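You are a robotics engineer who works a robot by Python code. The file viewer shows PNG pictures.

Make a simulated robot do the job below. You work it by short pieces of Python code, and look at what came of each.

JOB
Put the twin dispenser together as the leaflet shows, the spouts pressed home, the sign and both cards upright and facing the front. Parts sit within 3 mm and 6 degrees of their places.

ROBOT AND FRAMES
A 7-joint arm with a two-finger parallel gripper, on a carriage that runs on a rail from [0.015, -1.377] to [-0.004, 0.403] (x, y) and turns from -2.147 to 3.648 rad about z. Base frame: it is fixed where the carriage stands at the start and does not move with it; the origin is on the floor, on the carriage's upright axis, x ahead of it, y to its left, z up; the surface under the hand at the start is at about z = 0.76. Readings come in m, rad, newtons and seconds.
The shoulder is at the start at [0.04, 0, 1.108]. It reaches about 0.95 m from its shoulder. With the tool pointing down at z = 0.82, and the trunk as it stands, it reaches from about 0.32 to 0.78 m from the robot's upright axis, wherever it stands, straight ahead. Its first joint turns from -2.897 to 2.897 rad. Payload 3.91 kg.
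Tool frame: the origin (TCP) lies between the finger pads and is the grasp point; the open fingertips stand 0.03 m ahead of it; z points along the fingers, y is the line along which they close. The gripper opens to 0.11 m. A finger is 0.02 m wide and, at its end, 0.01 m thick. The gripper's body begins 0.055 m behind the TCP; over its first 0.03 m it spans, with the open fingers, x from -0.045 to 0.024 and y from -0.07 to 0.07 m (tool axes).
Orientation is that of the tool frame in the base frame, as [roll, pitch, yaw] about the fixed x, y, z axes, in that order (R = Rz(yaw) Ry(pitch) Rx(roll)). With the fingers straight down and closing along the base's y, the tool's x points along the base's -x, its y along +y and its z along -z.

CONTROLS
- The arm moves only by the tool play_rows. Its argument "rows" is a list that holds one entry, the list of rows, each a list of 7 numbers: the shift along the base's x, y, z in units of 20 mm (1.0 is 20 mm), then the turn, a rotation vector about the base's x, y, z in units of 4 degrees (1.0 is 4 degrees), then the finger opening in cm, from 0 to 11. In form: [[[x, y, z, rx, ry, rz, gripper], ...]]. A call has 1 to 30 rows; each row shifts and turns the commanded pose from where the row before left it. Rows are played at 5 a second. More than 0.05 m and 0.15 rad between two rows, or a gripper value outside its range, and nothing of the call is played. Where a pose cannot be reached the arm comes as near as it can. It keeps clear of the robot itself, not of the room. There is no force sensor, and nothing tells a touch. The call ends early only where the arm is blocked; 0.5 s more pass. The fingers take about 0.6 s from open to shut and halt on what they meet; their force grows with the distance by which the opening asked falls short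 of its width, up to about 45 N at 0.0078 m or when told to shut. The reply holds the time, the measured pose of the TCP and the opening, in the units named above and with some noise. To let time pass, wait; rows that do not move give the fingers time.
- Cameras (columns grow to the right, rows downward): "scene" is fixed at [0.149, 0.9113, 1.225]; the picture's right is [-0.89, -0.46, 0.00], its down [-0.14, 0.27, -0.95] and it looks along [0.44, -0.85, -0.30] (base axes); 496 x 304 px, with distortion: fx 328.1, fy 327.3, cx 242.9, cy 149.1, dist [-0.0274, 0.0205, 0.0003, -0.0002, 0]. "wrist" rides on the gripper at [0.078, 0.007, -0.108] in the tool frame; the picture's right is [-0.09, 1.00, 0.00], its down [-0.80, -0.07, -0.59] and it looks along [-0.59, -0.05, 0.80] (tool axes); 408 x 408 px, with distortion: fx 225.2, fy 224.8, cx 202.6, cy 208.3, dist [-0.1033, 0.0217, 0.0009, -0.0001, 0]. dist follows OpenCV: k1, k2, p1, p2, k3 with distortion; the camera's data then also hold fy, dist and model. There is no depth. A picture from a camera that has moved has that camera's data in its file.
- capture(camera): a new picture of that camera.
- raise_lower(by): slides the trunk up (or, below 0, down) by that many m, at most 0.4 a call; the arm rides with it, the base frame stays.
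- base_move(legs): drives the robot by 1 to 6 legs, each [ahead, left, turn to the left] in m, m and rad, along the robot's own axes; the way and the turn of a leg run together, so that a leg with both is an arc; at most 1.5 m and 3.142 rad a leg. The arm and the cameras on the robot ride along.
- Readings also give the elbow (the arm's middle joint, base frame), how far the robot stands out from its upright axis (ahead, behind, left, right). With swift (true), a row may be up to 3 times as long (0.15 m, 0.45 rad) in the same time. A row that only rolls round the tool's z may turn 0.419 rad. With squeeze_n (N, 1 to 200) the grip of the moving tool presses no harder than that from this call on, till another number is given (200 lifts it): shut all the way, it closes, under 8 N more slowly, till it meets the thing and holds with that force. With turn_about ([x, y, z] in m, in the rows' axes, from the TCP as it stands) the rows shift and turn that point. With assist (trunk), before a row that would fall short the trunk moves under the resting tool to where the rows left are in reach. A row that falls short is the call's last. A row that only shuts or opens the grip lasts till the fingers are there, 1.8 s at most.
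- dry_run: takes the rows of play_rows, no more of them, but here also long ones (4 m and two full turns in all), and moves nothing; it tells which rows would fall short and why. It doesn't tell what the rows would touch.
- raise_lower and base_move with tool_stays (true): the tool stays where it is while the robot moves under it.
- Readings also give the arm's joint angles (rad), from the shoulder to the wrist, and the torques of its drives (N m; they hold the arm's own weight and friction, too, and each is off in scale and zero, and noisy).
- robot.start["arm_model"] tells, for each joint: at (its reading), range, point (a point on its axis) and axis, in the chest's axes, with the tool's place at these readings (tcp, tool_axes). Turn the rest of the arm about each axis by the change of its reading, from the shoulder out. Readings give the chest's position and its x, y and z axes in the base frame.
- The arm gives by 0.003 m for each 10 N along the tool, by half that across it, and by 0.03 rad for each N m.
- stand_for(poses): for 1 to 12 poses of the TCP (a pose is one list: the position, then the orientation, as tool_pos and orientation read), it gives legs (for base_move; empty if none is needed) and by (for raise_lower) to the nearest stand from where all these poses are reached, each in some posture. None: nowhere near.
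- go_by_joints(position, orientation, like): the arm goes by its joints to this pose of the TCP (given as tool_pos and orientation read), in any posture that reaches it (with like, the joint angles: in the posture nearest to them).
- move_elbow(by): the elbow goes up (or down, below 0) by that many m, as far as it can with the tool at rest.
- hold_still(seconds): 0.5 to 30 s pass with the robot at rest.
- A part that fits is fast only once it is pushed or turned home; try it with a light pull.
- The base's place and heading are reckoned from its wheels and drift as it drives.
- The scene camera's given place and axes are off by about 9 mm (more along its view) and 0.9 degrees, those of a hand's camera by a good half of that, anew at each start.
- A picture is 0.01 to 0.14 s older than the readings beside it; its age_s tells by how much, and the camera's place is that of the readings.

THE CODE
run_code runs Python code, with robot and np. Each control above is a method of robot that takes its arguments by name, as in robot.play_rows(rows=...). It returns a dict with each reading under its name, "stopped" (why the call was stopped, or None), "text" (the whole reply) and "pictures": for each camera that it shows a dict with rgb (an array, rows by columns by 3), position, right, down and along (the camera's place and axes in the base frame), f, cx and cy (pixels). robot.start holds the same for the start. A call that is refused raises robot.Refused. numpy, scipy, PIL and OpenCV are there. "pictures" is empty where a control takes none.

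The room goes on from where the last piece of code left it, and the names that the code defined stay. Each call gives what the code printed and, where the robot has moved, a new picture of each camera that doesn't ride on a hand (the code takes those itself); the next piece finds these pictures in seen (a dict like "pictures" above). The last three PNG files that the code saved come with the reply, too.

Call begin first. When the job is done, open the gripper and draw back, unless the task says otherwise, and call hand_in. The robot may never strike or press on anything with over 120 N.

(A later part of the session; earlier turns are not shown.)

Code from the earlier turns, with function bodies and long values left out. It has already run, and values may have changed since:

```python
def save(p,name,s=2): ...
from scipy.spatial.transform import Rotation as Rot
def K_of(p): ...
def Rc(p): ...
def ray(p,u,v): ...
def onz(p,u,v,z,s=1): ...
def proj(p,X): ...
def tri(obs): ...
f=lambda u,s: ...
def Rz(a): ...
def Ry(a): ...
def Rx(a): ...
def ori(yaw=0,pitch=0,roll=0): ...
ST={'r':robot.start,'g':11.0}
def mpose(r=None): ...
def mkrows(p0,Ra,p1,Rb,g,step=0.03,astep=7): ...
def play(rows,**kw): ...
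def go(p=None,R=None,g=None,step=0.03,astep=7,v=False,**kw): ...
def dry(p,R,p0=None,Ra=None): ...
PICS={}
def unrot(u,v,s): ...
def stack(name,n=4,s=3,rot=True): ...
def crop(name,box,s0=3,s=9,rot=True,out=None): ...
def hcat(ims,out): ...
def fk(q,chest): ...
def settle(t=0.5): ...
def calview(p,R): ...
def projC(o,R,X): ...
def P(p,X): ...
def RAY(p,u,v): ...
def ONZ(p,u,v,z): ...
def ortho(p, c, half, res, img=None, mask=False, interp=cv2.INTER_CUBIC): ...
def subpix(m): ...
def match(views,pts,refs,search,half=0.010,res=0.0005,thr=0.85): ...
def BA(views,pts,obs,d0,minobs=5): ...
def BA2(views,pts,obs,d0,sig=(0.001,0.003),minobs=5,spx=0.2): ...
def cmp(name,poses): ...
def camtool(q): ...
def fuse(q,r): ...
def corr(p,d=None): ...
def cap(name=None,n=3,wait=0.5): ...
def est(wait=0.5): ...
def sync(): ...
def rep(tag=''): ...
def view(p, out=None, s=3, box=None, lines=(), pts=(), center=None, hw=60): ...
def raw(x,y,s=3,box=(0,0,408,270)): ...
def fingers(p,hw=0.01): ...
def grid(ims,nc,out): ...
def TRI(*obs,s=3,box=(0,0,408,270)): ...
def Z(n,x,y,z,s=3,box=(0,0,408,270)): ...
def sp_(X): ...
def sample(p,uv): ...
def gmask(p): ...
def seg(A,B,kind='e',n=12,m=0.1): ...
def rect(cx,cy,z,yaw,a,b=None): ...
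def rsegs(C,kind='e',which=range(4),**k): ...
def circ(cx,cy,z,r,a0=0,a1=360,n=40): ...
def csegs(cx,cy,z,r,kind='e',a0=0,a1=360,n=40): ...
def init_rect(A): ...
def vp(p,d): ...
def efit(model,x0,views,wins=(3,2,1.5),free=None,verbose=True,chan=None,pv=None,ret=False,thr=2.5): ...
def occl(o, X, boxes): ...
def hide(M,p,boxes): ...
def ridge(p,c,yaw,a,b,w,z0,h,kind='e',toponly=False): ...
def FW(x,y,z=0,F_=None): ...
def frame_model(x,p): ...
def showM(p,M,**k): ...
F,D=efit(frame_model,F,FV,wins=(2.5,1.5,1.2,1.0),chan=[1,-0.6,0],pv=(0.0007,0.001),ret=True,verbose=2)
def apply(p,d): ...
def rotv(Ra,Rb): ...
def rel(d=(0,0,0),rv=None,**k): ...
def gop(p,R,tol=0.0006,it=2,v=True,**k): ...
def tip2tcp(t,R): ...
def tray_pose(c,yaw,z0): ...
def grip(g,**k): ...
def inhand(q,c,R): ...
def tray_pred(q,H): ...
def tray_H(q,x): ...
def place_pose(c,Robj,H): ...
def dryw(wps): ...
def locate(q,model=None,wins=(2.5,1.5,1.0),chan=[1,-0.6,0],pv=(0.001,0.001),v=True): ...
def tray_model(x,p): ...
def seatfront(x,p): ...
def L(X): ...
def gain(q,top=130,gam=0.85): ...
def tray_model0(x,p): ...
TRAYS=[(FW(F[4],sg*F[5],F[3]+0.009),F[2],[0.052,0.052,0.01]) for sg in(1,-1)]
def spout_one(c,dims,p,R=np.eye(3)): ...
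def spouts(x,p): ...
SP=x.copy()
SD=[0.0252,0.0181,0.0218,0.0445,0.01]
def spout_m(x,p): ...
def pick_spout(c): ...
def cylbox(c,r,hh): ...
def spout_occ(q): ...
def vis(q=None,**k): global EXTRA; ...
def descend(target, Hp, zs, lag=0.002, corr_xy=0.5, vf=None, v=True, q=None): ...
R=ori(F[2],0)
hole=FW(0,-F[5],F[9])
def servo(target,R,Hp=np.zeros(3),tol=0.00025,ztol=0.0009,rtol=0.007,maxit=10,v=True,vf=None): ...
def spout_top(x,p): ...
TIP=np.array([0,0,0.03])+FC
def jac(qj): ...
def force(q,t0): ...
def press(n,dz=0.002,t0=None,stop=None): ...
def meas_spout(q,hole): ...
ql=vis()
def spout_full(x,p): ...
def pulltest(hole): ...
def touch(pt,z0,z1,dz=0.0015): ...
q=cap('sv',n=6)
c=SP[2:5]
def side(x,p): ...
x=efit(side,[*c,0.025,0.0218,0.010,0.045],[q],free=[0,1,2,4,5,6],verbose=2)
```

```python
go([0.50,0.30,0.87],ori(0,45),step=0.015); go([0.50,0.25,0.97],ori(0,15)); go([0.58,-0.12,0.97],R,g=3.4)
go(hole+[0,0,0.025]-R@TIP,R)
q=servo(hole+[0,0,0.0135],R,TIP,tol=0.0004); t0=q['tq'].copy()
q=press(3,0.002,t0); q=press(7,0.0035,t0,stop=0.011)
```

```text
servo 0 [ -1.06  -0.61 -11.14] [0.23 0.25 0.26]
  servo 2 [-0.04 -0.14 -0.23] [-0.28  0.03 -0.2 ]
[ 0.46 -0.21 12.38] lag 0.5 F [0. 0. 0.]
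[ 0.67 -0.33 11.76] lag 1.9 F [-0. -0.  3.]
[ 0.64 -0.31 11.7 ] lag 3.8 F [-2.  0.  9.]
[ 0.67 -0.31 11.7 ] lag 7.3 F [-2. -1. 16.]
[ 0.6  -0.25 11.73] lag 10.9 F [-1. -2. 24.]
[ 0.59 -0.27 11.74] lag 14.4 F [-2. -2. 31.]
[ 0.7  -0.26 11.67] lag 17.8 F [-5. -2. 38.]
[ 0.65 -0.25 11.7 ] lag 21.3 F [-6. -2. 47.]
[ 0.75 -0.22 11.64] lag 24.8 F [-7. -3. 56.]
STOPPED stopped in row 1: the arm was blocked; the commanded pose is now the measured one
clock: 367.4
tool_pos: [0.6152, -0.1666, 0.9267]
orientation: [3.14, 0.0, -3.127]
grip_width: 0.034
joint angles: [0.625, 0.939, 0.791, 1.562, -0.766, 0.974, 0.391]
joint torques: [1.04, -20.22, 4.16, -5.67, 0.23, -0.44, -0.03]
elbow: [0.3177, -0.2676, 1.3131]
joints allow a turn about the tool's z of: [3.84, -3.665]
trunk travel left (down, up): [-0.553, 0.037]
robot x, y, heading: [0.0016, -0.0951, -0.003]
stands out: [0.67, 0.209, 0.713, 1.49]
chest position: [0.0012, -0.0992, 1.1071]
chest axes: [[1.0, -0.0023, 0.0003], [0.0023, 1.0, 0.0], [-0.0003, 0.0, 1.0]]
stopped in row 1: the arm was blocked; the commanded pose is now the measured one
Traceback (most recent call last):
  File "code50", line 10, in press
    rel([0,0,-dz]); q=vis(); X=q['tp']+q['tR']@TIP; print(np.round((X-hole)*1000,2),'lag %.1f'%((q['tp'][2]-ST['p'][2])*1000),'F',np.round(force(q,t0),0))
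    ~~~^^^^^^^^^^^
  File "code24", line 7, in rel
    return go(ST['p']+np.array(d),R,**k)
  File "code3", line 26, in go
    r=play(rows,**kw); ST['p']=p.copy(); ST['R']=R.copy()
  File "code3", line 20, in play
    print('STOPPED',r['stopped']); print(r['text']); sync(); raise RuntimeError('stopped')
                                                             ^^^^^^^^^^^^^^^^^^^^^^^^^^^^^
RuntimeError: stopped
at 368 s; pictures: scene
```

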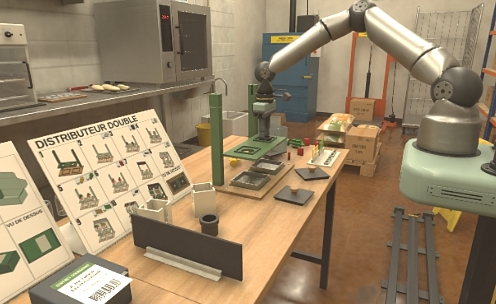

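```python
rel([0,0,0.015],step=0.005); grip(6.0); q=vis(); meas_spout(q,hole)
q=servo(hole+[0,0,0.0080],R,TIP,tol=0.0003,ztol=0.0006); meas_spout(q,hole)
t0=q['tq'].copy(); print('grip',grip(4.0,squeeze_n=3)); settle(1.0)
def st():
    q=vis(); print('tip',np.round((q['tp']+q['tR']@TIP-hole)*1000,2),'lag',round((q['tp'][2]-ST['p'][2])*1000,1),'F',np.round(force(q,t0)),'g',q['g'],end=' '); return q,meas_spout(q,hole)
q,x=st(); z0=x[2]
for i in range(5):
    rel([0,0,0.0007]); q,x=st()
    if x[2]-z0>0.0012 or q['g']<0.047: break
```

```text
spout rel. hole mm [[-0.53, -0.04, 11.84], [-0.54, -0.04, 11.84], [-0.54, -0.04, 11.84]]
  servo 0 [ -3.58   1.2  -16.05] [-0.06  0.02 -0.2 ]
  servo 10 [-0.18  0.77  0.26] [-0.08  0.07 -0.22]
spout rel. hole mm [[-0.25, -0.09, 11.57], [-0.18, -0.1, 11.49], [-0.19, -0.1, 11.5]]
grip 0.0492
tip [ 0.69 -0.36  7.61] lag -2.7 F [-0.  1.  0.] g 0.0492 spout rel. hole mm [[-0.48, -0.56, 12.41], [-0.5, -0.55, 12.43], [-0.51, -0.56, 12.44]]
tip [ 0.66 -0.31  8.65] lag -2.4 F [-1.  0.  0.] g 0.0492 spout rel. hole mm [[-0.46, -0.53, 13.41], [-0.55, -0.53, 13.53], [-0.54, -0.53, 13.52]]
tip [ 0.83 -0.33  9.43] lag -2.3 F [ 0.  0. -0.] g 0.0492 spout rel. hole mm [[0.44, -0.6, 13.2], [0.46, -0.6, 13.18], [0.46, -0.6, 13.17]]
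tip [ 0.82 -0.23  9.67] lag -2.8 F [-1.  0. -0.] g 0.0492 spout rel. hole mm [[0.57, -0.49, 13.27], [0.56, -0.49, 13.28], [0.55, -0.49, 13.3]]
tip [ 1.61 -0.08 10.78] lag -2.4 F [ 0. -0. -0.] g 0.0492 spout rel. hole mm [[-4.77, -0.06, 21.04], [-4.88, -0.28, 21.17], [1.44, -0.49, 13.4]]
at 389 s; pictures: scene
```

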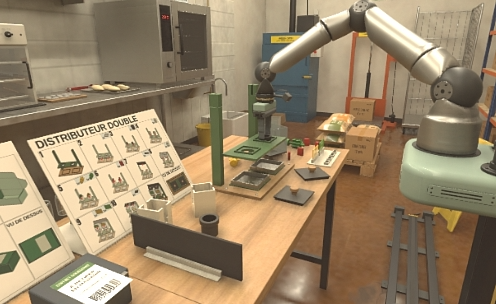

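```python
rel([-0.0008,0.0003,-0.003]); grip(6.0,squeeze_n=40); rel([0,0,0.03],step=0.01); grip(11)
go([0.585,-0.15,0.97],ori(-20,25)); go([0.590,-0.147,0.945],ori(-40,48)); qd=vis(cap(n=6)); print(qd['o'])
qt=None
def lowedge(x,p):
    c=np.array([x[0],x[1],F[9]]); ol=p['o']-c; an=np.degrees(np.arctan2(ol[1],ol[0]))
    M=csegs(x[0],x[1],F[9]+x[2],0.025,'e',an+100,an+260,20)+csegs(x[0],x[1],F[9]+x[2],0.025,'e',an-70,an+70,20)+csegs(x[0],x[1],F[9]+x[2],0.018,'e',0,360,30)
    M2=csegs(x[0],x[1],F[9]+x[3],0.025,'e',an-80,an+80,60)
    C=rect(hole[0],hole[1],F[9]+x[4],F[2],0.068); M3=[seg(C[i],C[i+1]) for i in range(4) if (p['o']-C[i])[:2]@((C[i]+C[i+1])/2-hole)[:2]>0.0005]
    rim=[(FW(a,-F[5]+b,F[9]+0.003),F[2],[0.002 if a else 0.035,0.002 if b else 0.035,0.004]) for a,b in((-0.0325,0),(0,0.0325),(0,-0.0325))]
    return M+hide(M2,p,rim)+M3
for qq in(ql,qd):
    x=efit(lowedge,[hole[0],hole[1],0.0108,0.0004,0],[qq],verbose=2,wins=(2,1.5,1)); print((x-[*hole[:2],0,0,0])*1000)
showM(gain(qd,170),lowedge(x,qd),out='a.png',s=10,center=hole,hw=(80,45)); view(gain(qd,130),'b.png',s=10,center=hole,hw=(80,45))
```

```text
[ 0.4978 -0.0592  0.9595]
fit [ 0.6127 -0.1661  0.0109 -0.0001 -0.0002] n 93 med px 0.15 sd*1e3 [0.52 0.07 0.17 0.36 0.08]
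[-0.0948 -0.0495 10.9323 -0.1127 -0.189 ]
fit [ 0.6131 -0.1678  0.0106 -0.0006 -0.0001] n 115 med px 0.12 sd*1e3 [0.31 0.28 0.18 0.25 0.1 ]
[ 0.2608 -1.7705 10.5946 -0.5727 -0.1044]
at 396 s; pictures: scene, a.png, b.png
```

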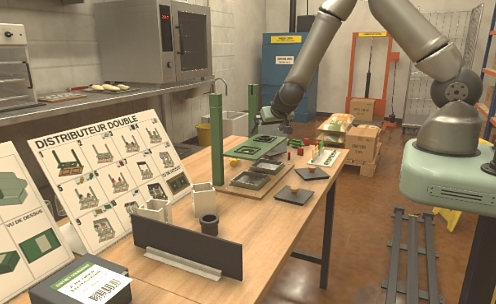

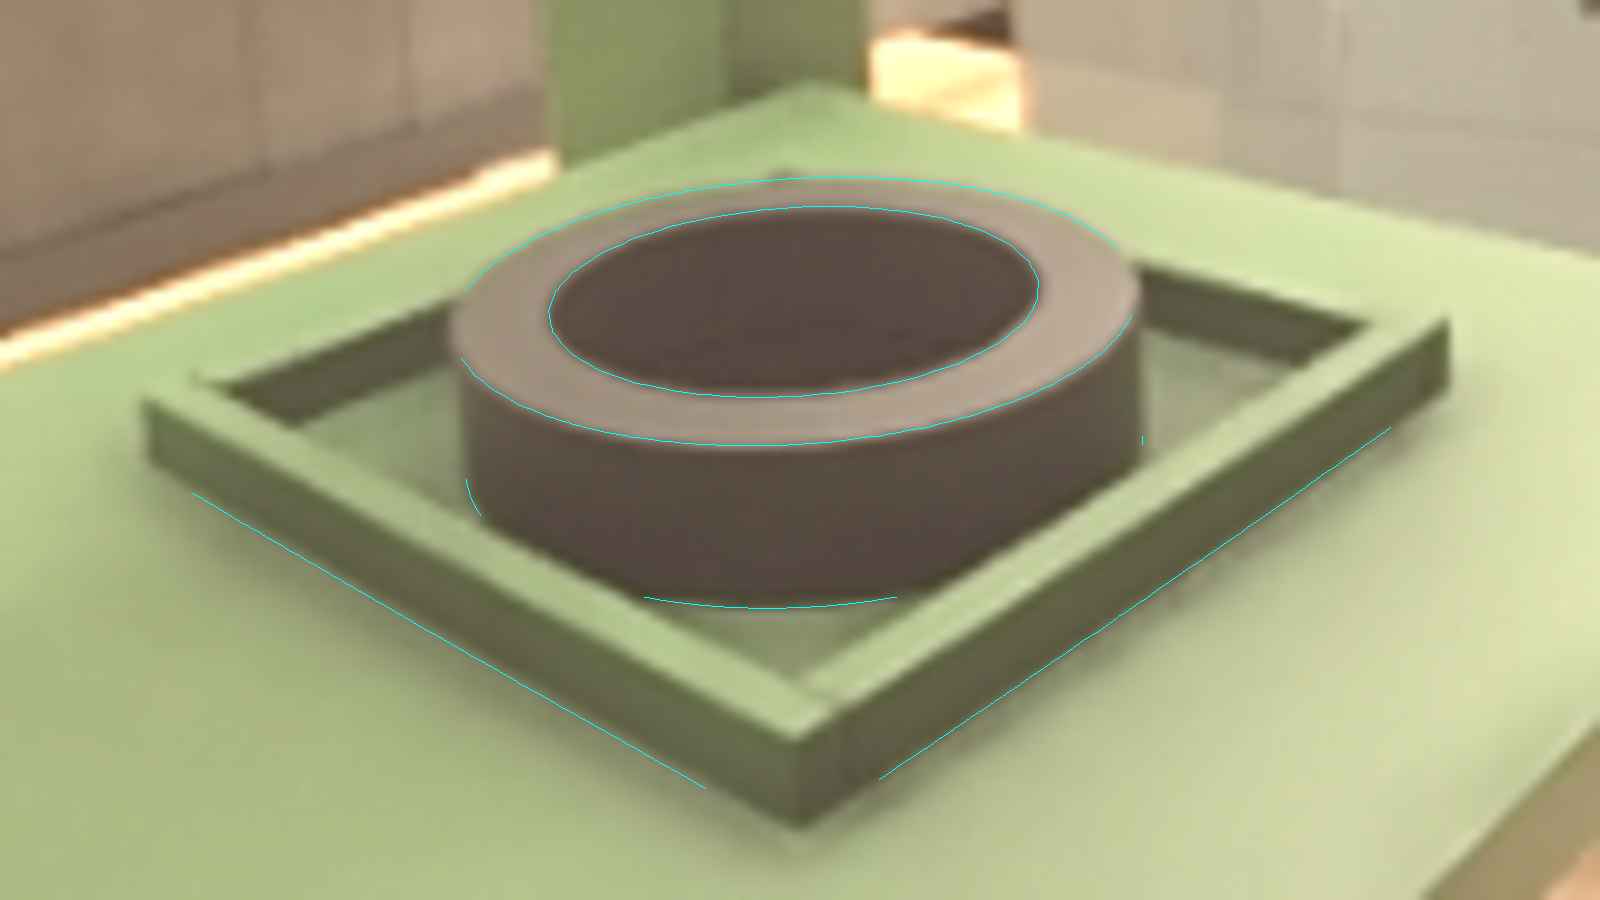

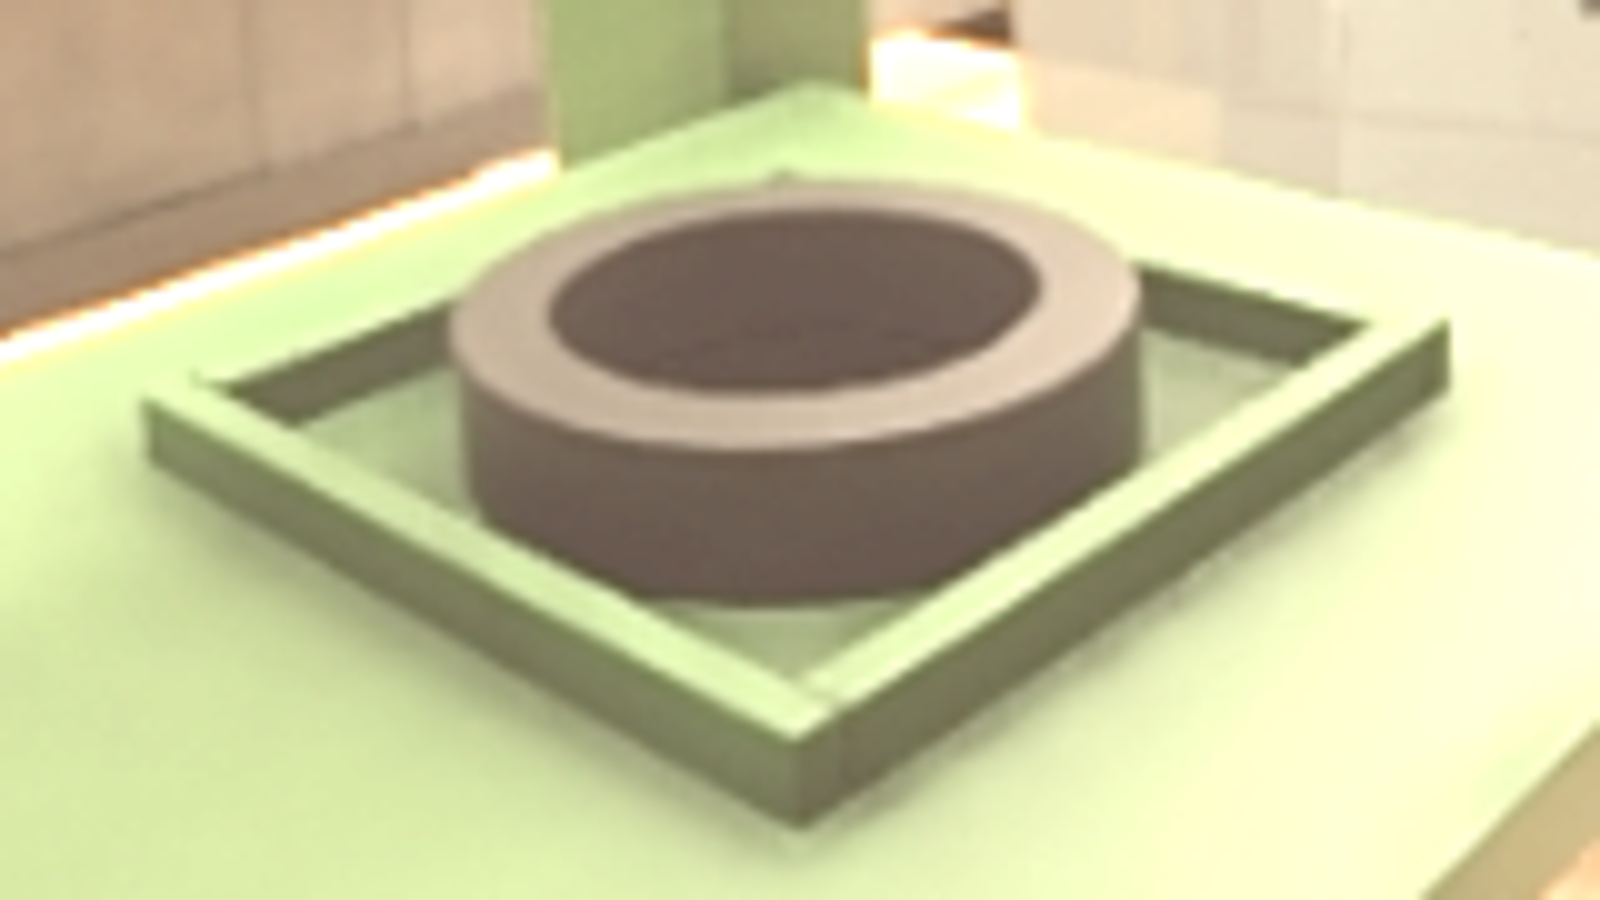

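```python
holeR=hole.copy(); SD[3]=0.0452; SD[4]=0.011
go([0.57,-0.13,0.98],ori(-10,15)); go([0.53,0.28,0.97],R)
def pick_spout(c,depth=0.0036):
    R=ori(F[2],0)
    go([c[0],c[1],0.89],R,g=7); go([c[0],c[1],0.85],R); q=cap()
    x=efit(spout_m,[c[0],c[1],0.8055,0,0],[q],free=[0,1,2])
    tp=tip2tcp(x[:3]+[0,0,-depth],R); rel(tp-q['tp'],rotv(R,q['tR']),step=0.01)
    for i in range(5):
        q=cap(); x=efit(spout_m,x,[q],free=[0,1,2],verbose=False); e=tip2tcp(x[:3]+[0,0,-depth],R)-q['tp']; print('left mm',e*1000)
        if np.linalg.norm(e[:2])<0.0008 and abs(e[2])<0.0004: break
        rel(e*0.7)
    H=inhand(q,x[:3],np.eye(3))
    print('grip',grip(4,squeeze_n=45)); rel([0,0,0.03],step=0.01); q=cap()
    x=efit(spout_m,[*(q['tp']+q['tR']@H[0]),0,0],[q],verbose=2); H2=inhand(q,x[:3],Ry(x[3])@Rx(x[4])); print(H[0],H2[0],H2[1][:,2])
    showM(q,spout_m(x,q),s=7,center=x[:3],hw=60,out='a.png'); return H2
H=pick_spout(SP[2:4])
```

```text
fit [0.5598 0.3057 0.8056 0.     0.    ] n 66 med px 0.1 
left mm [1.484  0.5477 0.3264]
left mm [0.5151 0.0883 0.4343]
left mm [ 0.3087 -1.0615  0.4441]
left mm [-0.4031  0.3425  0.4096]
left mm [-0.3148  0.2984 -0.6687]
grip 0.0483
fit [ 0.5588  0.3059  0.8347 -0.1203 -0.089 ] n 61 med px 0.05 sd*1e3 [  0.17   0.11   0.26 188.04 276.51]
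[0.0004 0.001  0.0271] [-0.0001  0.0005  0.0258] [-0.0018  0.0032 -1.    ]
at 412 s; pictures: scene, a.png
```

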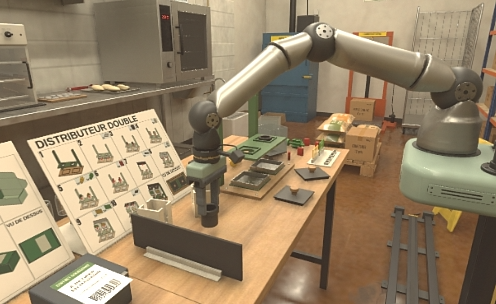

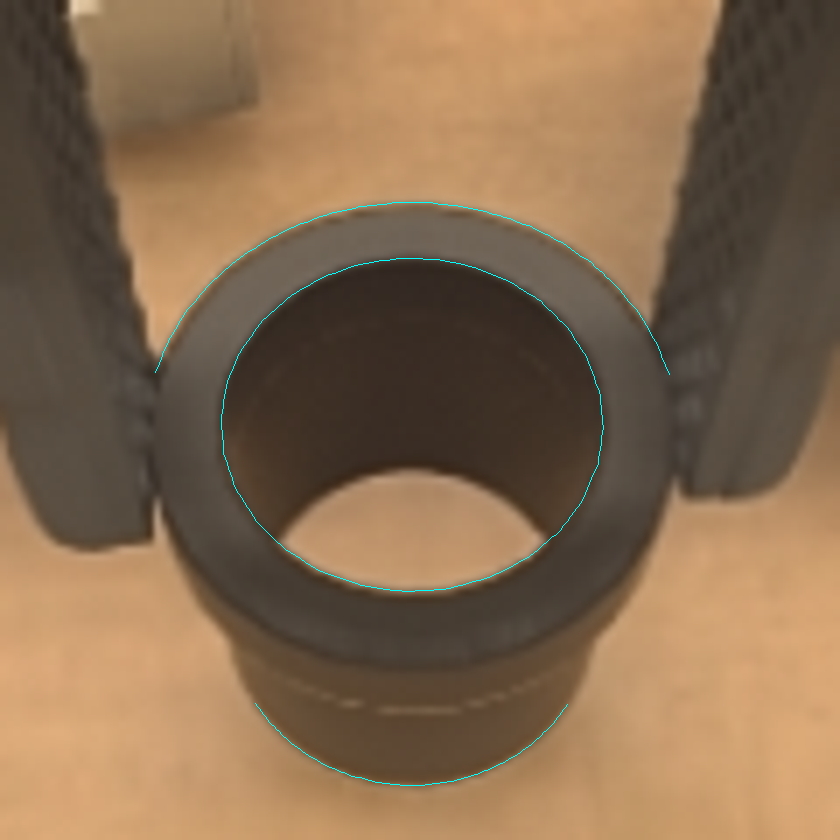

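```python
H=(np.array([0.0001,0.0005,0.0264]),H[1]); Hb=H[0]+H[1]@[0,0,-0.0452]; hole=holeL=FW(0,F[5],F[9]); OCC=spout_occ
STATIC=TRAYS+cylbox(holeR+[0,0,0.006],0.0265,0.007)
go([0.55,0.29,0.98],R); go([0.57,0.05,0.99],R); go(hole+[0,0,0.025]-R@Hb,R); go(hole+[0,0,0.006]-R@Hb,R,step=0.01)
q=servo(hole+[0,0,0.002],R,Hb)
ok,q=descend(hole,Hb,F[9]-np.array([0,0.002,0.004,0.008,0.013,0.018,0.022,0.024]),q=q); print(ok)
if ok: ok,q=descend(hole,Hb,F[9]-np.arange(0.0255,0.0405,0.0015),q=q,lag=0.004)
```

```text
servo 0 [ 1.09  0.15 -1.47] [ 0.12 -0.1   0.15]
  servo 4 [ 0.04  0.22 -0.82] [ 0.04 -0.16  0.15]
  down to 0.8849 at [ 0.04 -0.33  0.05] lag 0.1 rot [-0.01  0.11 -0.15] tq [  1.18 -22.55  -7.6 ]
  down to 0.8829 at [-0.32  0.54 -3.03] lag -1.0 rot [-0.14  0.13 -0.16] tq [  0.99 -22.58  -7.25]
  down to 0.8809 at [ 0.04  0.53 -4.72] lag -0.7 rot [-0.14  0.18 -0.17] tq [  1.32 -22.47  -7.79]
  down to 0.8769 at [ 0.63 -0.4  -8.62] lag -0.6 rot [-0.03  0.12 -0.14] tq [  1.38 -22.09  -7.23]
  down to 0.8719 at [  0.74  -0.31 -13.55] lag -0.5 rot [-0.08  0.13 -0.15] tq [  1.49 -22.68  -7.66]
  down to 0.8669 at [ -0.32  -0.24 -18.34] lag -0.3 rot [-0.04  0.16 -0.14] tq [  1.48 -22.52  -7.31]
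  down to 0.8629 at [ -0.16  -0.33 -21.68] lag 0.3 rot [-0.07  0.19 -0.15] tq [  1.42 -23.    -7.38]
  down to 0.8609 at [  0.72   0.15 -23.81] lag 0.2 rot [-0.09  0.11 -0.18] tq [  1.57 -22.84  -7.37]
True
  down to 0.8594 at [ -0.68   0.51 -25.54] lag -0.0 rot [-0.07  0.09 -0.13] tq [  1.18 -22.61  -6.54]
  down to 0.8579 at [ -0.57   0.48 -27.33] lag -0.3 rot [-0.1   0.09 -0.15] tq [  1.47 -22.94  -6.82]
  down to 0.8564 at [ -0.58   0.46 -29.04] lag -0.5 rot [-0.05  0.05 -0.14] tq [  1.27 -23.05  -6.98]
  down to 0.8549 at [ -0.05  -0.41 -30.14] lag -0.1 rot [-0.04  0.19 -0.17] tq [  1.49 -22.95  -7.11]
  down to 0.8534 at [ -0.03  -0.39 -32.26] lag -0.8 rot [-0.02  0.15 -0.13] tq [  1.57 -23.08  -6.92]
  down to 0.8519 at [ -0.04  -0.35 -34.01] lag -1.0 rot [-0.1   0.12 -0.15] tq [  1.57 -22.96  -7.23]
  down to 0.8504 at [  0.07  -0.36 -34.97] lag -0.5 rot [-0.05  0.07 -0.17] tq [  1.57 -21.88  -6.78]
  down to 0.8489 at [  0.06  -0.1  -34.97] lag 1.0 rot [-0.06  0.16 -0.22] tq [  1.52 -20.18  -6.95]
  down to 0.8474 at [  0.07  -0.09 -34.96] lag 2.5 rot [-0.06  0.17 -0.23] tq [  0.85 -19.66  -6.46]
  down to 0.8459 at [  0.04  -0.1  -34.96] lag 4.0 rot [-0.06  0.2  -0.25] tq [  0.73 -18.37  -6.06]
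at 440 s; pictures: scene
```

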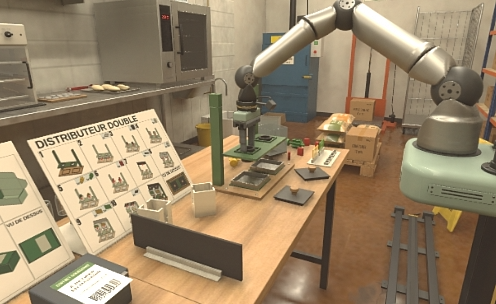

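```python
t0=np.array([1.57,-22.96,0,-7.23,0,0,0]); t0=PICS['s2']['tq'].copy()
def stp(d):
    rel(d); q=vis(); X=q['tp']+q['tR']@Hb; print(np.round((X-hole)*1000,2),'lag %.1f'%((q['tp'][2]-ST['p'][2])*1000),'F',np.round(force(q,t0),0),q['g']); return q,X
for i in range(4): q,X=stp([0,0,-0.003])
settle(1.5)
for d in [0.004]*3+[0.002,0.002,0.001,0.001,0.001,0.001,0.001]:
    q,X=stp([0,0,d])
    if X[2]-hole[2]>-0.0335: break
```

```text
[  0.13  -0.17 -35.02] lag 4.9 F [-3. -2. 16.] 0.0483
[  0.22  -0.14 -35.04] lag 7.9 F [-2. -2. 22.] 0.0483
[  0.26  -0.15 -35.07] lag 10.8 F [-2. -2. 27.] 0.0483
[  0.22  -0.15 -35.04] lag 13.8 F [-4. -2. 33.] 0.0483
[  0.16  -0.15 -35.07] lag 9.8 F [-5. -1. 25.] 0.0483
[  0.16  -0.17 -35.04] lag 5.8 F [-5. -0. 16.] 0.0483
[  0.15  -0.13 -35.03] lag 1.9 F [-3. -1.  7.] 0.0483
[  0.17  -0.15 -34.99] lag -0.1 F [-2. -1.  2.] 0.0483
[  0.68   0.09 -35.04] lag -2.2 F [-1. -0. -1.] 0.0483
[  0.56   0.24 -33.83] lag -1.9 F [ 2.  0. -3.] 0.0483
[  0.74   0.12 -32.95] lag -2.1 F [ 1.  0. -2.] 0.0483
at 452 s; pictures: scene
```

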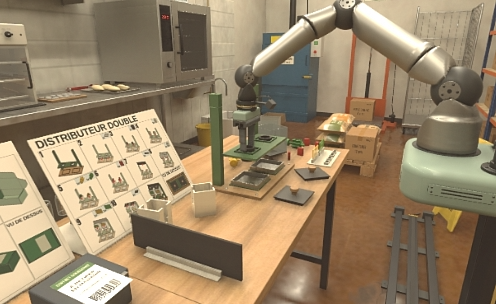

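```python
rel([0,0.0003,-0.003]); grip(6.0,squeeze_n=40); rel([0,0,0.018],step=0.01); OCC=None
STATIC=TRAYS+cylbox(holeR+[0,0,0.006],0.0265,0.007)+cylbox(holeL+[0,0,0.006],0.0265,0.007)
q=vis(); print('released',end=' '); meas_spout(q,hole)
def press_spout(hole,n=4):
    grip(3.4); q=servo(hole+[0,0,0.014],R,TIP,tol=0.0005,v=False); t0=q['tq'].copy()
    for d in [0.002,0.002]+[0.0035]*n:
        rel([0,0,-d]); q=vis(); X=q['tp']+q['tR']@TIP; print(np.round((X-hole)*1000,2),'F',np.round(force(q,t0),0))
    settle(1.0); rel([0,0,0.004+0.0035*n],step=0.005); rel([0,0,0.012]); grip(6.0); q=vis(); print('pressed',end=' '); meas_spout(q,hole)
press_spout(hole)
def nudge(hole,sg):
    q=servo(hole+[0,0,0.0085],R,TIP,tol=0.0005,v=False); t0=q['tq'].copy()
    for d in (0.004,0.001,0.001,0.001):
        rel([0,sg*d,0]); q=vis(); X=q['tp']+q['tR']@TIP; print(np.round((X-hole)*1000,2),'F',np.round(force(q,t0),0),end=' '); meas_spout(q,hole)
    rel([0,-sg*0.007,0]); rel([0,0,0.018]); q=vis(); print('nudged',end=' '); meas_spout(q,hole)
nudge(hole,1)
```

```text
released spout rel. hole mm [[-0.02, 0.36, 12.16], [-0.02, 0.36, 12.17], [-0.02, 0.36, 12.16]]
[ 0.89  0.01 12.13] F [ 1.  1. -1.]
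[ 0.38 -0.23 11.73] F [-1. -0.  3.]
[ 0.45 -0.22 11.7 ] F [-3. -2. 11.]
[ 0.47 -0.2  11.7 ] F [-4. -2. 18.]
[ 0.53 -0.16 11.67] F [-6. -3. 27.]
[ 0.44 -0.18 11.7 ] F [-3. -3. 33.]
pressed spout rel. hole mm [[-0.72, 0.03, 12.54], [-0.73, 0.03, 12.54], [-0.73, 0.03, 12.55]]
[0.79 4.06 8.53] F [-0. -0. -0.] spout rel. hole mm [[-0.72, 0.09, 12.35], [-0.71, 0.09, 12.34], [-0.71, 0.09, 12.34]]
[1.26 5.42 8.42] F [-0. -1.  0.] spout rel. hole mm [[-0.97, 0.11, 12.66], [-0.96, 0.11, 12.65], [-0.96, 0.11, 12.64]]
[0.99 5.73 8.4 ] F [ 0. -2. -0.] spout rel. hole mm [[-0.85, 0.1, 12.44], [-0.9, 0.11, 12.51], [-0.91, 0.1, 12.51]]
[1.01 6.5  8.61] F [ 1. -3.  0.] spout rel. hole mm [[-0.62, 0.7, 12.15], [-0.33, 0.69, 11.76], [-0.9, 0.72, 12.51]]
nudged spout rel. hole mm [[-0.44, 0.58, 11.9], [-0.69, 0.61, 12.25], [-0.69, 0.61, 12.26]]
at 485 s; pictures: scene
```

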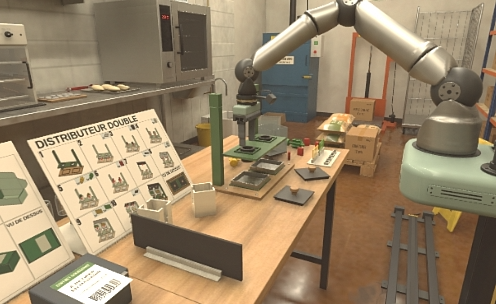

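```python
grip(3.4); q=servo(hole+[0,0.0006,0.0135],R,TIP,tol=0.0004,v=False); t0=q['tq'].copy(); l0=q['tp'][2]-ST['p'][2]
def spout_y(q,hole):
    x=efit(spout_top,[*(hole+[0,0,0.0109]),0,0],[q],free=[0,1],verbose=False,wins=(2.5,1.5,1)); return np.round((x[:2]-hole[:2])*1000,2)
print(spout_y(q,hole))
for d in [0.0007]*9+[0.003]*4:
    rel([0,0,-d]); q=vis(); X=q['tp']+q['tR']@TIP; print(np.round((X-hole)*1000,2),'lag %.1f'%((q['tp'][2]-ST['p'][2]-l0)*1000),'F',np.round(force(q,t0),0),'spout',spout_y(q,hole))
settle(1.0); rel([0,0,0.018],step=0.005); rel([0,0,0.012]); grip(6.0); q=vis(); print('pressed',spout_y(q,hole))
```

```text
[-0.01  0.51]
[-0.38  1.04 12.32] lag -0.3 F [ 1.  0. -1.] spout [-0.2   0.65]
[-0.15  1.   12.28] lag 0.3 F [ 0.  0. -0.] spout [-0.07  0.61]
[-0.01  1.   11.73] lag 0.5 F [ 0.  0. -0.] spout [0.17 0.12]
[ 0.02  1.01 11.7 ] lag 1.2 F [-1.  0.  2.] spout [0.18 0.09]
[-0.    0.99 11.75] lag 1.9 F [-1. -0.  3.] spout [0.16 0.19]
[ 0.07  1.02 11.71] lag 2.6 F [ 0. -1.  4.] spout [0.2 0.1]
[-0.01  1.04 11.75] lag 3.3 F [-1. -1.  6.] spout [0.13 0.17]
[-0.03  1.05 11.75] lag 4.0 F [-1. -0.  6.] spout [0.16 0.06]
[-0.02  1.05 11.77] lag 4.7 F [-0. -1.  8.] spout [0.14 0.15]
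[ 0.05  1.06 11.7 ] lag 7.7 F [-1. -1. 15.] spout [0.14 0.13]
[ 0.    1.12 11.72] lag 10.7 F [-2. -2. 22.] spout [0.09 0.19]
[ 0.09  1.13 11.68] lag 13.7 F [-3. -2. 29.] spout [0.1  0.24]
[ 0.15  1.15 11.64] lag 16.6 F [-4. -3. 35.] spout [0.2  0.15]
pressed [ 0.31 -0.16]
at 508 s; pictures: scene
```

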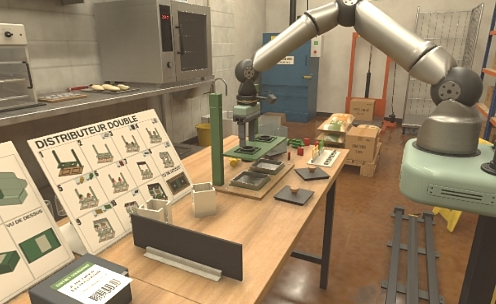

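```python
hole=holeR
go(hole+[0,0,0.03]-R@TIP,R); q=vis(); print(spout_y(q,hole))
press_spout(hole,5); q=vis(); print(spout_y(q,holeR))
grip(11); go([0.58,-0.09,0.97],R); q=vis(); print(spout_y(q,holeR),spout_y(q,holeL)); view(q,'a.png')
go([0.56,0.1,0.98],R); go([0.60,0.2,0.93],ori(0,0)); cap('h1'); go([0.63,0.33,0.93],ori(0,0)); cap('h2')
view('h1','b.png');view('h2','c.png')
```

```text
[ 0.09 -0.7 ]
[ 1.3   0.33 11.63] F [-1.  0.  1.]
[ 1.34  0.33 11.54] F [-1.  0.  5.]
[ 1.33  0.42 11.59] F [-1. -2. 14.]
[ 1.11  0.4  11.71] F [-0. -2. 20.]
[ 1.46  0.29 11.3 ] F [-1. -2. 29.]
[ 1.51  0.33 11.23] F [-3. -2. 37.]
[ 1.48  0.3  11.26] F [-3. -3. 42.]
pressed spout rel. hole mm [[-0.54, -0.06, 12.21], [-0.53, -0.06, 12.2], [-0.54, -0.06, 12.2]]
[ 0.36 -0.09]
[ 0.18 -0.16] [ 0.07 -0.01]
at 535 s; pictures: scene, a.png, b.png, c.png
```

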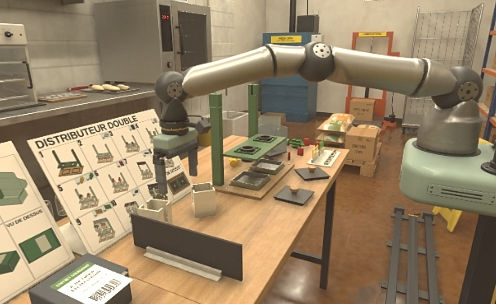

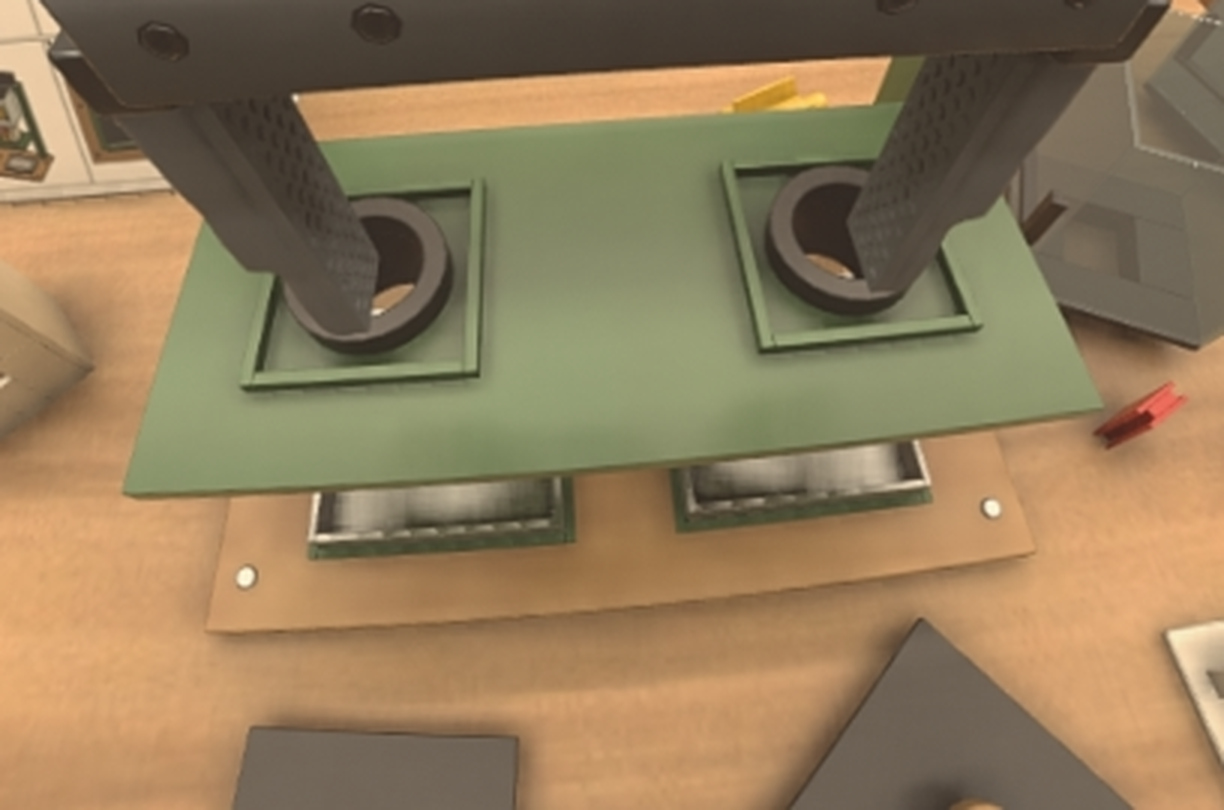

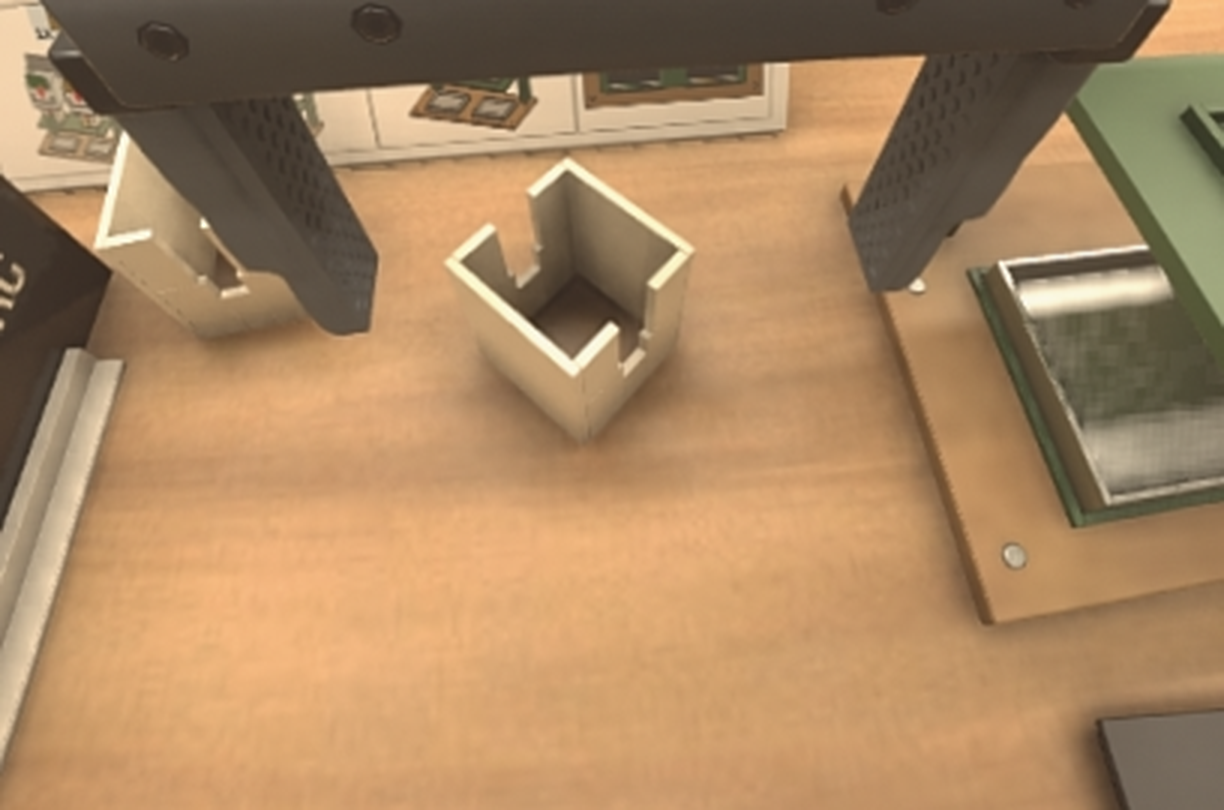

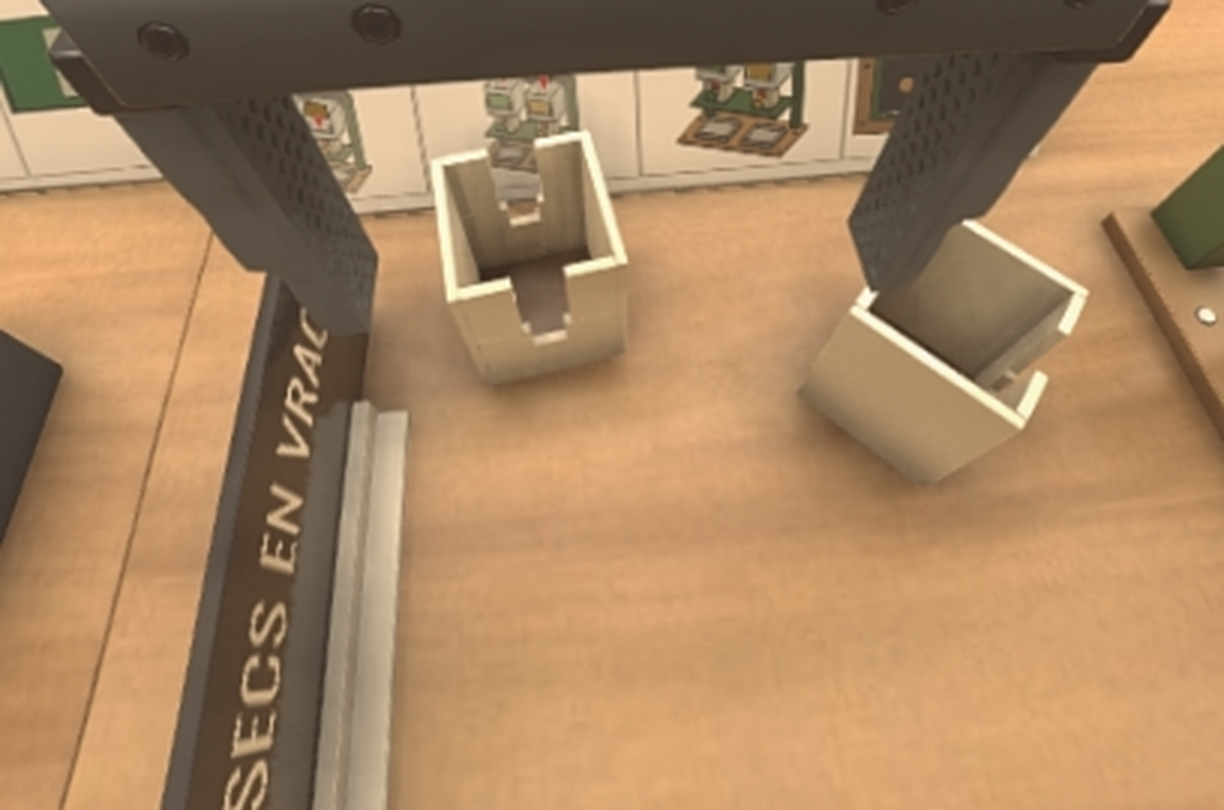

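```python
go([0.60,0.215,0.90],ori(25,10)); cap('h3'); go([0.60,0.21,0.90],ori(41,0)); cap('h4')
go([0.62,0.335,0.91],ori(5,15)); cap('h5'); 
A=[TRI(('h1',569,158),('h2',969,220))[0],TRI(('h1',694,251),('h2',1088,292))[0],TRI(('h1',576,376),('h2',1021,427))[0],TRI(('h1',446,263),('h2',851,309))[0]]
print(np.array(A)); print(TRI(('h1',583,441),('h2',930,486)))
A=[A[3],A[0],A[1],A[2]]; print(np.round(init_rect(A),4))
B=[Z('h2',432,160,A[0][2]),Z('h2',588,131,A[0][2]),Z('h2',627,262,A[0][2]),Z('h2',448,301,A[0][2])]; print(np.round(init_rect(B),4))
view('h4','a.png');view('h5','b.png')
```

```text
[[0.6642 0.2106 0.8539]
 [0.6387 0.1703 0.8371]
 [0.5989 0.2118 0.8358]
 [0.6412 0.2531 0.8365]]
(array([0.5978, 0.2126, 0.7662]), array([0.2, 0.2]))
[ 0.6357  0.2114  0.8408 43.5679  0.0538  0.0533]
[0.6897 0.3566 0.8365 9.2388 0.0592 0.0593]
at 541 s; pictures: scene, a.png, b.png
```

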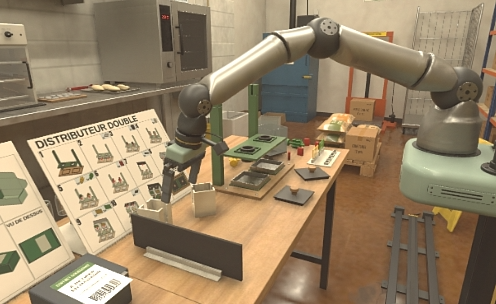

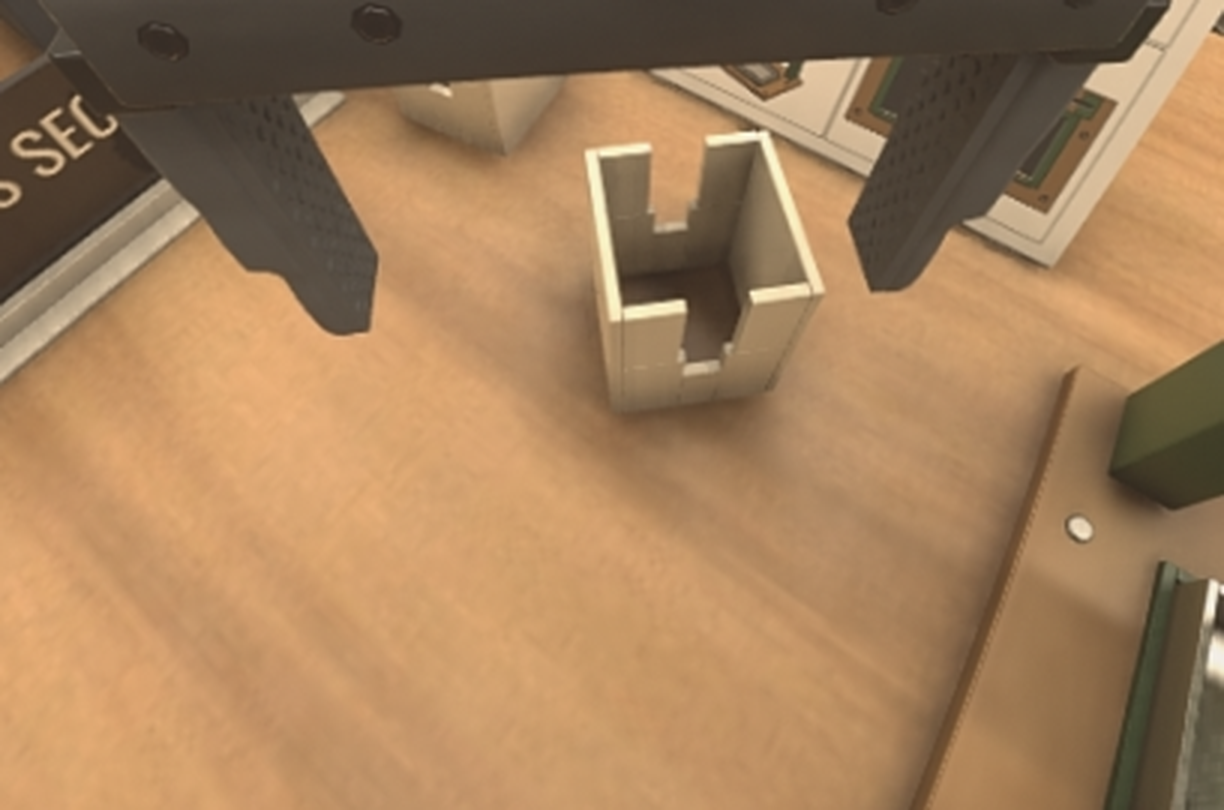

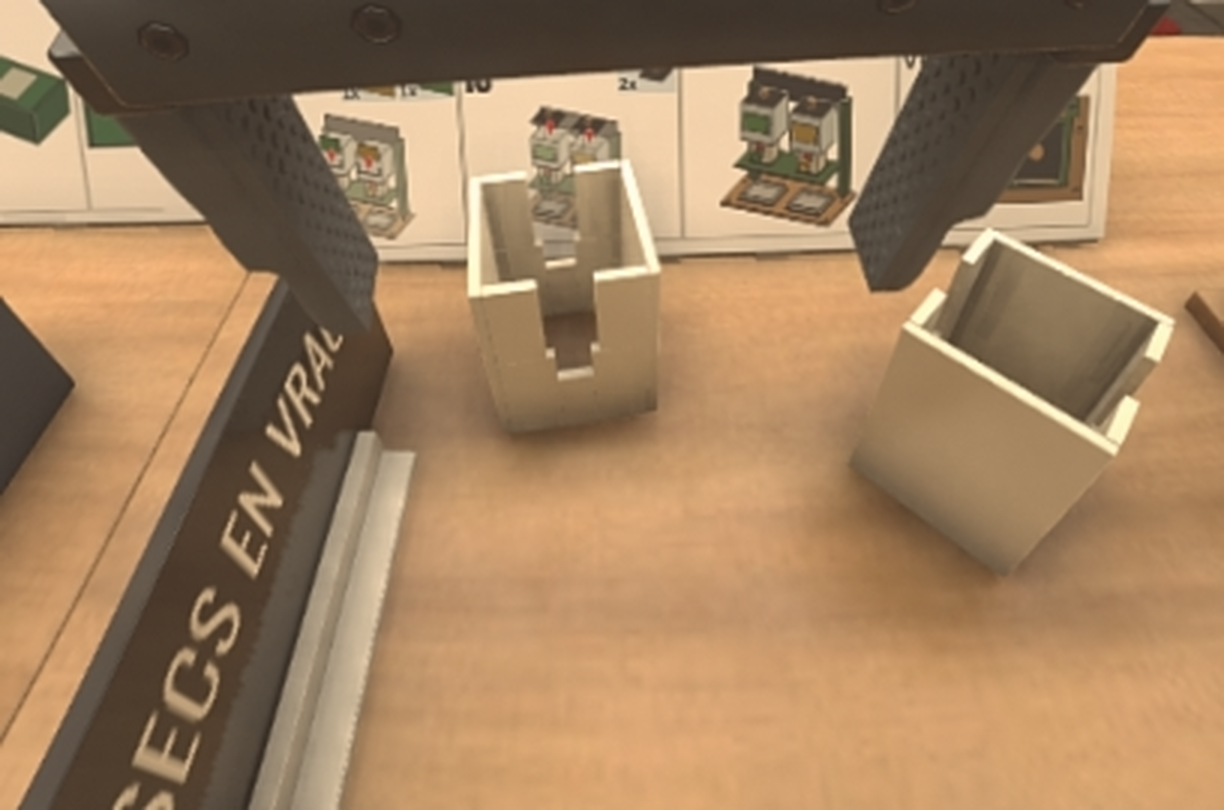

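```python
def POSE(x): # x,y,z,yaw,pitch,roll
    return np.array(x[:3]),Rz(x[3])@Ry(x[4])@Rx(x[5])
def unpose(c,Rr):
    e=Rot.from_matrix(Rr).as_euler('xyz',degrees=True); return np.array([*c,e[2],e[1],e[0]])
def obj_model(pose,edges,boxes,p,eps=0.0003):
    c,Rr=POSE(pose); o=(p['o']-c)@Rr; out=[]
    for X,T,k in edges:
        hit=np.zeros(len(X),bool); d=X-o; d=np.where(abs(d)<1e-9,1e-9,d)
        for bc,h in boxes:
            h=np.array(h)-eps; a=o-bc; t0=(-h-a)/d; t1=(h-a)/d; lo=np.minimum(t0,t1).max(1); hi=np.maximum(t0,t1).min(1)
            hit|=(lo<hi)&(lo<1)&(hi>0)
        out.append((X@Rr.T+c,T@Rr.T,np.where(hit,'x',k)))
    return out
def split(M):
    out=[]
    for X,T,k in M:
        if isinstance(k,str): out.append((X,T,k)); continue
        i=0
        while i<len(X):
            j=i
            while j<len(X) and k[j]==k[i]: j+=1
            out.append((X[i:j],T[i:j],str(k[i]))); i=j
    return out
def bx(x0,x1,y0,y1,z0,z1): return (np.array([x0+x1,y0+y1,z0+z1])/2,np.abs([x1-x0,y1-y0,z1-z0])/2)
HD=np.array([0.060,0.060,0.0765,0.004,0.020,0.034,0.0125,0.046])  # a(x) b(y) h t w1 d1 w2 d2 ; origin top centre
def housing_geo(d):
    a,b,h,t,w1,d1,w2,d2=d; a/=2;b/=2;w1/=2;w2/=2; E=[];B=[]
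    for sy in(1,-1):
        B.append(bx(-a,a,sy*b,sy*(b-t),-h,0))
        E+=[seg([-a,sy*b,0],[a,sy*b,0],n=10),seg([-a+t,sy*(b-t),0],[a-t,sy*(b-t),0],n=10),seg([-a,sy*b,-h],[a,sy*b,-h],n=8)]
    for sx in(1,-1):
        B.append(bx(sx*a,sx*(a-t),-b,b,-h,-d2)); E.append(seg([sx*a,-b,-h],[sx*a,b,-h],n=8))
        for xx in(sx*a,sx*(a-t)): E.append(seg([xx,-w2,-d2],[xx,w2,-d2],n=3,m=0.3))
        for sy in(1,-1):
            B+=[bx(sx*a,sx*(a-t),sy*w1,sy*b,-h,0),bx(sx*a,sx*(a-t),sy*w2,sy*b,-h,-d1)]
            E.append(seg([sx*a,sy*b,0],[sx*a,sy*b,-h],n=10))
            for xx in(sx*a,sx*(a-t)):
                E+=[seg([xx,sy*w1,0],[xx,sy*(b-t),0],n=4,m=0.2),seg([xx,sy*w1,0],[xx,sy*w1,-d1],n=5,m=0.2),seg([xx,sy*w2,-d1],[xx,sy*w2,-d2],n=2,m=0.35),seg([xx,sy*w2,-d1],[xx,sy*w1,-d1],n=1,m=0.5)]
    return E,B
def housing_m(x,p,d=None): return split(obj_model(x[:6],*housing_geo(HD if d is None else d),p))
def two_h(x,p): return housing_m([x[0],x[1],x[6],x[2],0,0],p,x[7:])+housing_m([x[3],x[4],x[6],x[5],0,0],p,x[7:])
x,D=efit(two_h,[0.640,0.2115,43.5,0.6897,0.3566,9.2,0.8365,*HD],['h1','h2','h3','h4','h5'],pv=(0.0007,0.001),ret=True,verbose=2,wins=(2,1.5,1,1),thr=5)
HX=x.copy(); HD=x[7:].copy(); print(D*1000)
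q=apply(PICS['h4'],D[3]); q5=apply(PICS['h5'],D[4])
hcat([showM(q,two_h(x,q),s=8,center=[x[0],x[1],0.8],hw=(50,60)),showM(q5,two_h(x,q5),s=8,center=[x[3],x[4],0.8],hw=(50,60))],'a.png')
```

```text
fit [ 0.6397  0.2124 44.1071  0.6885  0.3571  9.3857  0.8373  0.0598  0.0597  0.0772  0.0039  0.0179  0.035   0.0128  0.0482] n 1133 med px 0.12 sd*1e3 [ 0.57  0.35 66.08  0.75  0.58 89.14  0.79  0.26  0.26  0.38  0.04  0.12  0.23  0.16  0.25]
[[-0.1946  0.2922  0.0652  0.5865 -0.0968 -0.2442]
 [-0.471   0.2959 -0.2688 -0.1718  0.6136  0.8941]
 [ 0.0706  0.1034  0.0518  0.5577 -0.2178 -0.2869]
 [ 0.5722 -0.3815  0.3487 -0.1646 -0.5778 -0.0227]
 [ 0.0229 -0.3099 -0.1968  0.1954 -0.0335 -0.5194]]
at 541 s; pictures: a.png
```

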